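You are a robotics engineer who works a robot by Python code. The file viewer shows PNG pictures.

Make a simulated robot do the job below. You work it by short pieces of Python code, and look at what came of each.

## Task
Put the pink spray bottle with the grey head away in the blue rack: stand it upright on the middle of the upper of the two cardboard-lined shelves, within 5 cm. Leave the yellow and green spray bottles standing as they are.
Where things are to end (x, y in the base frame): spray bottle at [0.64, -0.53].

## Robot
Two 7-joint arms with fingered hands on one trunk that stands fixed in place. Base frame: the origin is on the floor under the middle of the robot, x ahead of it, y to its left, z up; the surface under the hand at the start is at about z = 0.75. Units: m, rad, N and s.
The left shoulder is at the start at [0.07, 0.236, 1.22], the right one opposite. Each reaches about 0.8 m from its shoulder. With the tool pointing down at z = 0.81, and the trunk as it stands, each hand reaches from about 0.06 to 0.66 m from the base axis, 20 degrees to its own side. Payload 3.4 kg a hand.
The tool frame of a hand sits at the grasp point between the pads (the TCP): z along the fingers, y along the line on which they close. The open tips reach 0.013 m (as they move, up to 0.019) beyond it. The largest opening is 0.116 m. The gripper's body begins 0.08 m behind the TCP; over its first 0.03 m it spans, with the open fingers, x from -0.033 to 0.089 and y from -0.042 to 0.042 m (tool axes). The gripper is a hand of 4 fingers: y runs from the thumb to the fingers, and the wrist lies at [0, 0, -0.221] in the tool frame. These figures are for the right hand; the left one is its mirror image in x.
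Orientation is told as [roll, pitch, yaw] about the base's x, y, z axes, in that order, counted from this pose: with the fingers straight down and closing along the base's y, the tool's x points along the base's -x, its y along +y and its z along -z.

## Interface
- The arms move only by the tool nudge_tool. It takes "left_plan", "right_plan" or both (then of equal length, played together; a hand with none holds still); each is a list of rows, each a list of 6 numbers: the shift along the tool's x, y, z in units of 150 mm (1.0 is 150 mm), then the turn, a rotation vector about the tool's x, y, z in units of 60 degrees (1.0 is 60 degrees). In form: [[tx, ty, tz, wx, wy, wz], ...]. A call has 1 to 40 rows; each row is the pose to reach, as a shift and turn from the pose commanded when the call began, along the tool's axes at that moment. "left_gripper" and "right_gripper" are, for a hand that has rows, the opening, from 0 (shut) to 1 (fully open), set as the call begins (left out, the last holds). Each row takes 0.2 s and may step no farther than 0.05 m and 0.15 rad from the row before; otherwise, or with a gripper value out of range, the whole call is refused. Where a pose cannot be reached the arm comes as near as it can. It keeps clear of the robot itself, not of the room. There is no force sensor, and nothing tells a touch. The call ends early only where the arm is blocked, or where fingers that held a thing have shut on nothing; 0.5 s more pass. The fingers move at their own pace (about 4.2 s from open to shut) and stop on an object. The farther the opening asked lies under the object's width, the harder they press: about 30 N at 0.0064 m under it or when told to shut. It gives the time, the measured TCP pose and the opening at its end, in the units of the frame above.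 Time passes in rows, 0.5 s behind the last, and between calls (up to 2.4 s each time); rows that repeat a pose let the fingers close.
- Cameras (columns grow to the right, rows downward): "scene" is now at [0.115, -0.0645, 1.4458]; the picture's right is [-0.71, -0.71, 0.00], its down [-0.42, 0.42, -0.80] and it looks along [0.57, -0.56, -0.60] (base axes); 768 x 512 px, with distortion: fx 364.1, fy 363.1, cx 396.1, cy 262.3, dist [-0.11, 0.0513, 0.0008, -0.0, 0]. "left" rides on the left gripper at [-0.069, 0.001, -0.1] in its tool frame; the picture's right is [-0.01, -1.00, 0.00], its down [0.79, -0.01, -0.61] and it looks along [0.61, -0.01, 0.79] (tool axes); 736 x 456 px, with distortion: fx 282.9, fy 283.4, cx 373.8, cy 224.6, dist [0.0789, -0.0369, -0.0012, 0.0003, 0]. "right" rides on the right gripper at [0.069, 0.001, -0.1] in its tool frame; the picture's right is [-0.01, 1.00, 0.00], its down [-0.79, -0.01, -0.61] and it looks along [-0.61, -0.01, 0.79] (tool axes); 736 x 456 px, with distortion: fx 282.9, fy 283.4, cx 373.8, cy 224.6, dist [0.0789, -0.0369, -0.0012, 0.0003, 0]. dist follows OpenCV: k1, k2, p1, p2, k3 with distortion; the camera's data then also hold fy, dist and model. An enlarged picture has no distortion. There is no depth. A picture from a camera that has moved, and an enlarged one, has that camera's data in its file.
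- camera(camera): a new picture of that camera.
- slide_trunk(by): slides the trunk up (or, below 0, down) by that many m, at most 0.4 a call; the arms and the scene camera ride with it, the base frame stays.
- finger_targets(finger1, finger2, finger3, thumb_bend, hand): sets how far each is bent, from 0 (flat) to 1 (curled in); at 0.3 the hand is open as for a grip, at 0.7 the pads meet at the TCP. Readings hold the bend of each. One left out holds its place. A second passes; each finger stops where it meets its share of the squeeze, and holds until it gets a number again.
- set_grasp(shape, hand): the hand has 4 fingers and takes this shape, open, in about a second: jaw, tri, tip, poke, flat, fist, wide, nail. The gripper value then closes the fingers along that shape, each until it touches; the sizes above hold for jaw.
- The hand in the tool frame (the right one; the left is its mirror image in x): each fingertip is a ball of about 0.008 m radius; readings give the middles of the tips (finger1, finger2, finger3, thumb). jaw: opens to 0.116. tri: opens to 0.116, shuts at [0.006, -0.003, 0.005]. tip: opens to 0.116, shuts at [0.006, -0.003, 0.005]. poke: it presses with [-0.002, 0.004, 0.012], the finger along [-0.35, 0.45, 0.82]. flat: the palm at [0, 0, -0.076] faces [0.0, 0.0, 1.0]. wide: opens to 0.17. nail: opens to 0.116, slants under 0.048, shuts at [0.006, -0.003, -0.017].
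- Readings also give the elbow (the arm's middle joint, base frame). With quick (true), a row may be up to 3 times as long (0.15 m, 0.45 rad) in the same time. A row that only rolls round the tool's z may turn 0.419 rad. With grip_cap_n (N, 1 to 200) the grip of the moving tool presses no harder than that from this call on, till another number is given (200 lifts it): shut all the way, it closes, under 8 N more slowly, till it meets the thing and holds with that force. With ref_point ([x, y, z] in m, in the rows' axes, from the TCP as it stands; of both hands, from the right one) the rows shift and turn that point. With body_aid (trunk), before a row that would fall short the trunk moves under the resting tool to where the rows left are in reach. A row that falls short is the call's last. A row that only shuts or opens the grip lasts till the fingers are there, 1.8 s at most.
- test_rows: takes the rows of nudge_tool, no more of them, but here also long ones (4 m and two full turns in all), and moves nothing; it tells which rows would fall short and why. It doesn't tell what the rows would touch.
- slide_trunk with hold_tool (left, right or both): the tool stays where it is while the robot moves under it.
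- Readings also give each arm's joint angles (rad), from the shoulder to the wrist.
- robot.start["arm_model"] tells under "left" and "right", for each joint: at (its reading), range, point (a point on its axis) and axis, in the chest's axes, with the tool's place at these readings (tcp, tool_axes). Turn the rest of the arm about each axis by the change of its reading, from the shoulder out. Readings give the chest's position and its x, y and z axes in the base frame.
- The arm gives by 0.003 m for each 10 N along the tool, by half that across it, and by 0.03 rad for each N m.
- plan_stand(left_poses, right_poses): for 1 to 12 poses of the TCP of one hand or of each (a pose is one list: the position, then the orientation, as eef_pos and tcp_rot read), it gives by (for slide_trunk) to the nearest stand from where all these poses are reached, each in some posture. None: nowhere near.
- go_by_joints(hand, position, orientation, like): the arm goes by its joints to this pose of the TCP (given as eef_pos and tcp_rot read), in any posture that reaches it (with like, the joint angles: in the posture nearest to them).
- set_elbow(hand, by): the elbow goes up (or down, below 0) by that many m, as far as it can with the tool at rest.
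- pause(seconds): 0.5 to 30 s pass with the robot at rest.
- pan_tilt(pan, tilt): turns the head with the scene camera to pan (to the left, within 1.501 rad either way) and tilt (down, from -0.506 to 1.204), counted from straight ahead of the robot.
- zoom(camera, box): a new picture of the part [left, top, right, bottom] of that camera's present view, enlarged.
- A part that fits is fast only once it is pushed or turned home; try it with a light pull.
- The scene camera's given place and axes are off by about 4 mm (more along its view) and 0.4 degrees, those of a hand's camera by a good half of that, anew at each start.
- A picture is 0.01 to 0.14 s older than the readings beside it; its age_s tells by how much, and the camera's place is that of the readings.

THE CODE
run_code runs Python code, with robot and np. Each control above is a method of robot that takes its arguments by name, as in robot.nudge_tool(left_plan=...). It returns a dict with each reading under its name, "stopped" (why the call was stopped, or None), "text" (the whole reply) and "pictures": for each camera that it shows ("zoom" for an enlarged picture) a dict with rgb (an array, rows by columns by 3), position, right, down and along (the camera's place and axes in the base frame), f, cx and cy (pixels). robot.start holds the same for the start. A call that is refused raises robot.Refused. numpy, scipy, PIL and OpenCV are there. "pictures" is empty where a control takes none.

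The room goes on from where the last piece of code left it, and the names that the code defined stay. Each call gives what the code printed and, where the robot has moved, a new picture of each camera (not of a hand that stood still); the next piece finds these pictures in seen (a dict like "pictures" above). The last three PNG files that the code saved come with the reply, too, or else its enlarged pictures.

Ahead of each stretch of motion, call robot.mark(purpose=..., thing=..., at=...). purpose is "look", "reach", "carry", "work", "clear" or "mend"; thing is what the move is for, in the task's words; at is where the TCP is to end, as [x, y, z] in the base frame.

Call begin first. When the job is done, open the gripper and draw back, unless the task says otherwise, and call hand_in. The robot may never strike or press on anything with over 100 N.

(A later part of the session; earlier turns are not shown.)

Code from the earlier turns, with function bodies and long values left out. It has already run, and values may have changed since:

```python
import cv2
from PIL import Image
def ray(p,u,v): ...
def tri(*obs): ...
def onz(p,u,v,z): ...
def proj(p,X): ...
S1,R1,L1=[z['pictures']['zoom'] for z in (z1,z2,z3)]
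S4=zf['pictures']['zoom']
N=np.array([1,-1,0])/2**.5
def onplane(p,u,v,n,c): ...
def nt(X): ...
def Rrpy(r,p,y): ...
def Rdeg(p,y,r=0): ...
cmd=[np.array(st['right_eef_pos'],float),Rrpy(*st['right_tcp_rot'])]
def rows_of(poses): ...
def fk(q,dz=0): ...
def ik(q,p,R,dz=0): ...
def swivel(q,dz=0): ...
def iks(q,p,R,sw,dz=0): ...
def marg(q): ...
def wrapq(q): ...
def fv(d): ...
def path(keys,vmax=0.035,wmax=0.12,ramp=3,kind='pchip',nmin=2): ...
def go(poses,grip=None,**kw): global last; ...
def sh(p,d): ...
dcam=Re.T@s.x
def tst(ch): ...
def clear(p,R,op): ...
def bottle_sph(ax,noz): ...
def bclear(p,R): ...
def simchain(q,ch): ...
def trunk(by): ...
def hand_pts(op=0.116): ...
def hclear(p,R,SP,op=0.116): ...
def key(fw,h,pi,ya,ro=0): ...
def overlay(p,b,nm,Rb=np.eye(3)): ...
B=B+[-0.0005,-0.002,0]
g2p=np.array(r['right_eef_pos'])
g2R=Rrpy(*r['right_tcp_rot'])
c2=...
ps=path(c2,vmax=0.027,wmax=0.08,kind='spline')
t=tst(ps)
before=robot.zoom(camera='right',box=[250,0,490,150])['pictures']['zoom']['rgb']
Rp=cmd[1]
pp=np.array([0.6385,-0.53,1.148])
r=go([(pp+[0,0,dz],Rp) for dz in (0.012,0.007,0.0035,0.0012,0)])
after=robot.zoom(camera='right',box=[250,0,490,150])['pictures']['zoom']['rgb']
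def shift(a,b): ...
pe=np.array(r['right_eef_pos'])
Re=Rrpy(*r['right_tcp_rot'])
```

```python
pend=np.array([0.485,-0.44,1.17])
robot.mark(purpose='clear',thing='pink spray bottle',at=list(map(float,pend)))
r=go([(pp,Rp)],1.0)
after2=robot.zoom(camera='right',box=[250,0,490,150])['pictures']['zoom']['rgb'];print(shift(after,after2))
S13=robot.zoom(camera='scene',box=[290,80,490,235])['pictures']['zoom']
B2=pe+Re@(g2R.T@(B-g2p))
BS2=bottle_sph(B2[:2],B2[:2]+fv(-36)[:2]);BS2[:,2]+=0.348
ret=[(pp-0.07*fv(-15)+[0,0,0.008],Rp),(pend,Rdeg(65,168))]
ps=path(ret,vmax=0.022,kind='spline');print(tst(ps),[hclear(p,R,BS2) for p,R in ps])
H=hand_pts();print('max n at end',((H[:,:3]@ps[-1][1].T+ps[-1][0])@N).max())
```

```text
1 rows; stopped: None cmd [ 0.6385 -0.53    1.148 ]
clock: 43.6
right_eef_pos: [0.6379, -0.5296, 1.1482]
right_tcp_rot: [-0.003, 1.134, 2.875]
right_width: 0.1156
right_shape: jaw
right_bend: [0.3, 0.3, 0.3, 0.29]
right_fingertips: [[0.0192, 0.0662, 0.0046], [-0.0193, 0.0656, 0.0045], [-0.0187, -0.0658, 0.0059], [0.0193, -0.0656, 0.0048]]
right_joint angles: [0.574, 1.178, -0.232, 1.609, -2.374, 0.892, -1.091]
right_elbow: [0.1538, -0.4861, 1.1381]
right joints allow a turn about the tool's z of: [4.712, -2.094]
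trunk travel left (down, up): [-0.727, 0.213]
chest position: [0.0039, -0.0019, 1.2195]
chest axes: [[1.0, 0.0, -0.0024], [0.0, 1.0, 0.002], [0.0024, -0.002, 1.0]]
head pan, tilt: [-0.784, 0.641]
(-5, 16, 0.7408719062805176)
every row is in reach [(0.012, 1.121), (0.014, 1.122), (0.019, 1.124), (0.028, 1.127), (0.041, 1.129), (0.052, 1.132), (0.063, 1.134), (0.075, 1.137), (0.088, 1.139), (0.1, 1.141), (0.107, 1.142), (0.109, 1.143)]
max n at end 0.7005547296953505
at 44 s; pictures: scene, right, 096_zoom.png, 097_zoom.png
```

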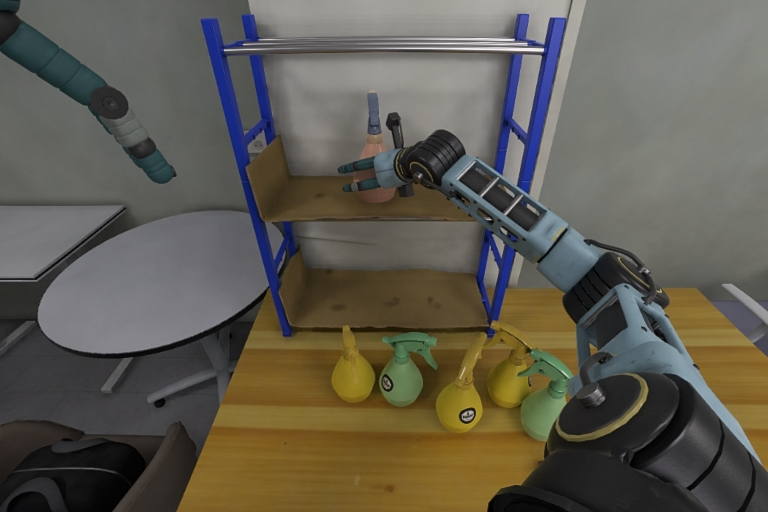

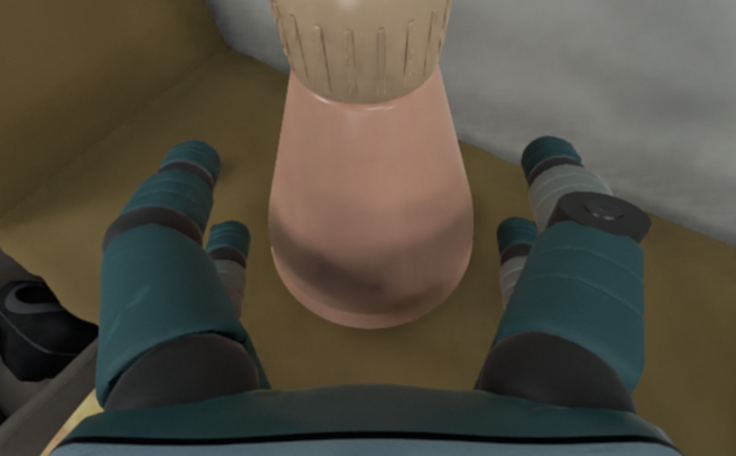

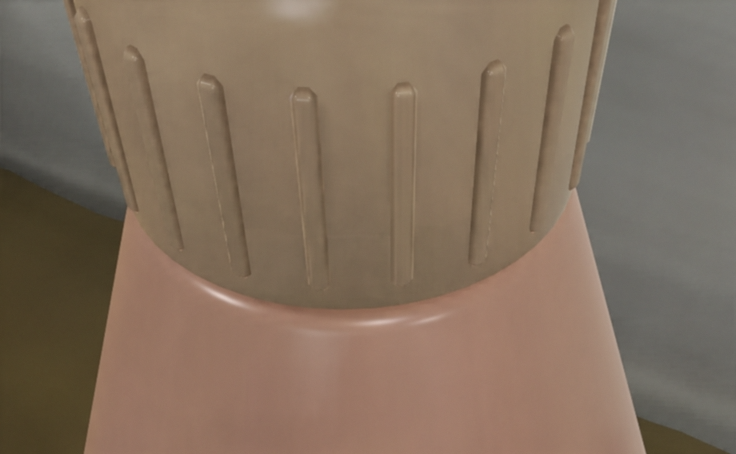

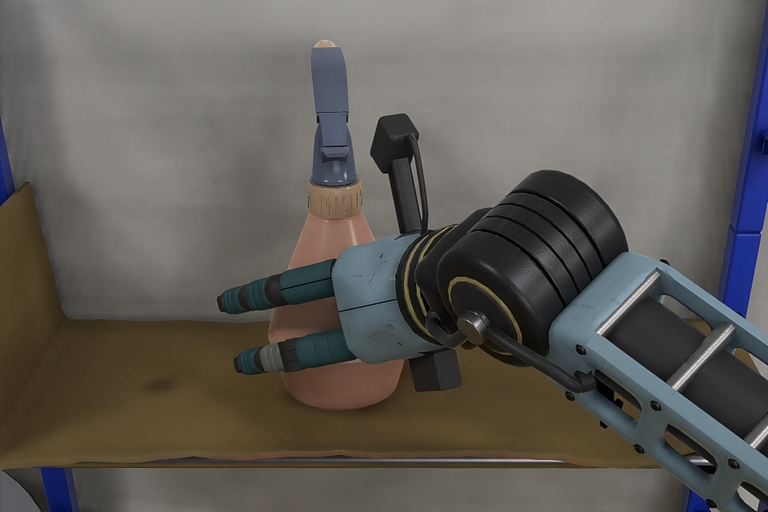

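```python
r=go(ps)
S14=robot.zoom(camera='scene',box=[290,80,490,235])['pictures']['zoom']
S15=robot.zoom(camera='scene',box=[320,290,600,460])['pictures']['zoom']
Re=Rrpy(*r['right_tcp_rot'])
R14=sh(robot.camera(camera='right')['pictures']['right'],Re@dcam)
G=np.array([0.64,-0.53,1.096])
overlay(S14,G,'a');overlay(R14,G,'b')
Image.fromarray(((S15['rgb'].astype(int)+S1['rgb'])//2).astype(np.uint8)).save('c.png')
```

```text
12 rows; stopped: None cmd [ 0.485 -0.44   1.17 ]
clock: 46.4
right_eef_pos: [0.4838, -0.4388, 1.1694]
right_tcp_rot: [-0.001, 1.134, 2.927]
right_width: 0.1151
right_shape: jaw
right_bend: [0.3, 0.3, 0.3, 0.31]
right_fingertips: [[0.0192, 0.0662, 0.0046], [-0.0193, 0.0656, 0.0045], [-0.0187, -0.0658, 0.0059], [0.0193, -0.0656, 0.0048]]
right_joint angles: [-0.302, 0.998, 0.738, 2.372, -2.367, 1.241, -1.021]
right_elbow: [0.0491, -0.4745, 1.0871]
right joints allow a turn about the tool's z of: [4.887, -2.269]
trunk travel left (down, up): [-0.727, 0.213]
chest position: [0.0029, -0.0026, 1.2208]
chest axes: [[1.0, 0.0, -0.0019], [0.0, 1.0, 0.0018], [0.0019, -0.0018, 1.0]]
head pan, tilt: [-0.784, 0.641]
at 46 s; pictures: scene, right, a.png, b.png, c.png
```

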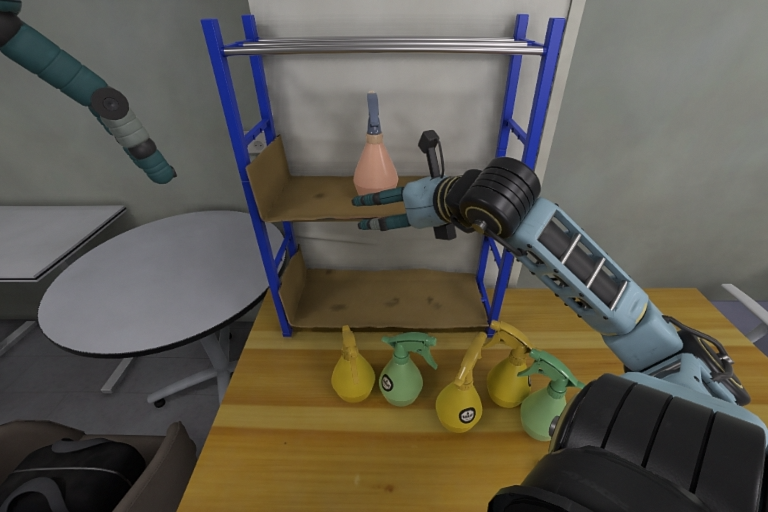

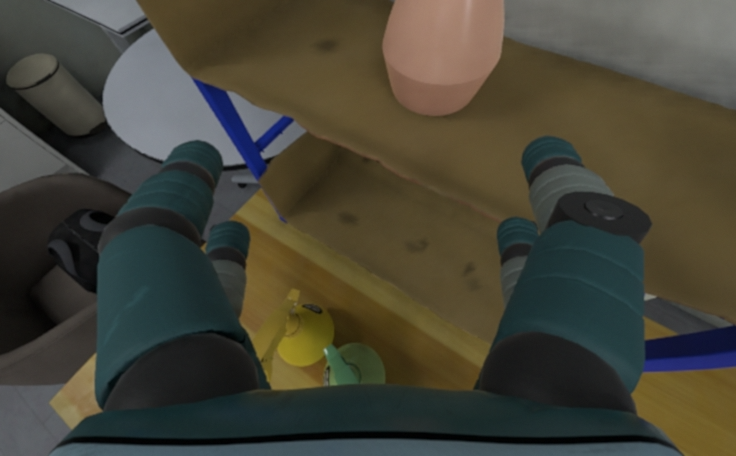

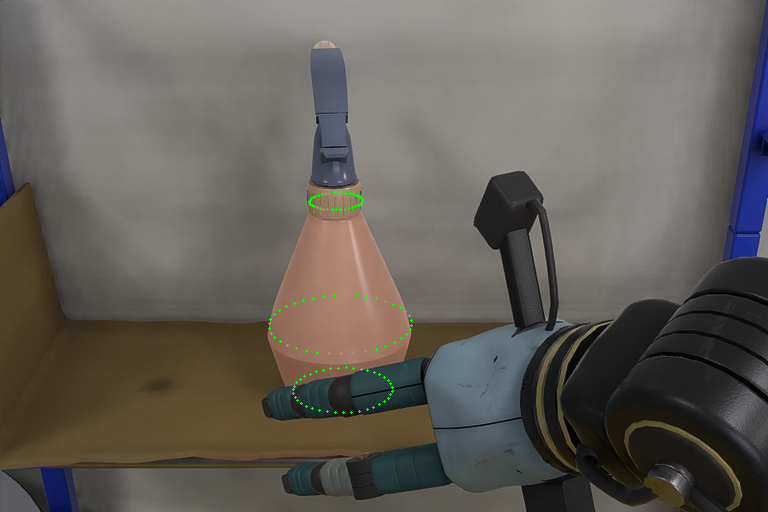

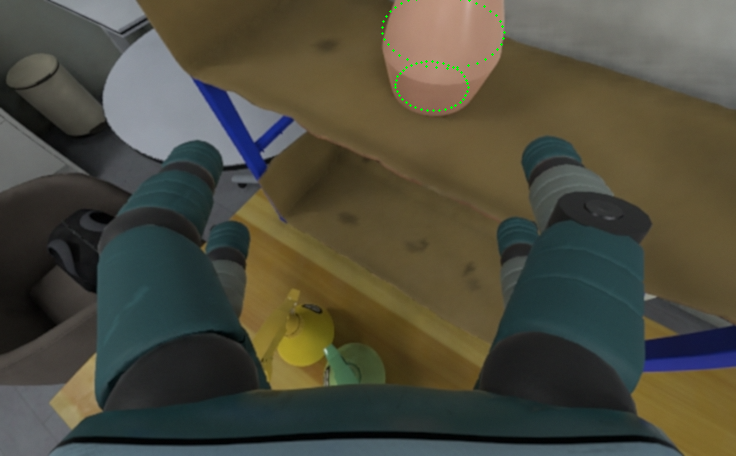

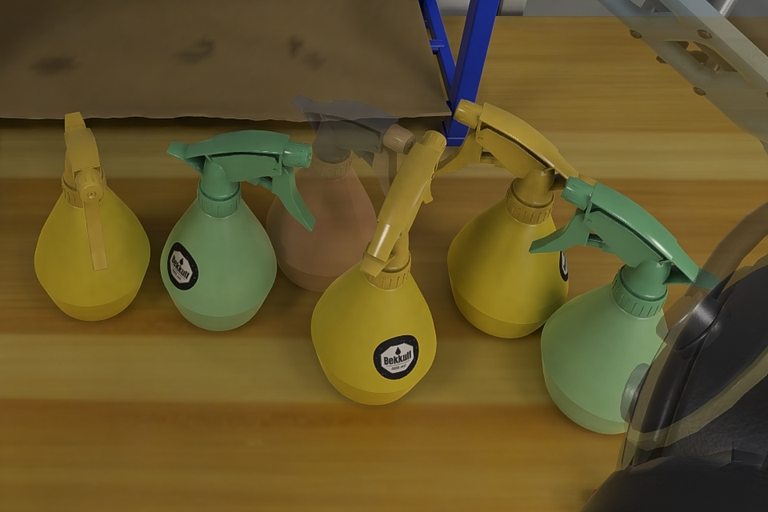

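Request:
hand_in()

```text
Handed in.
```

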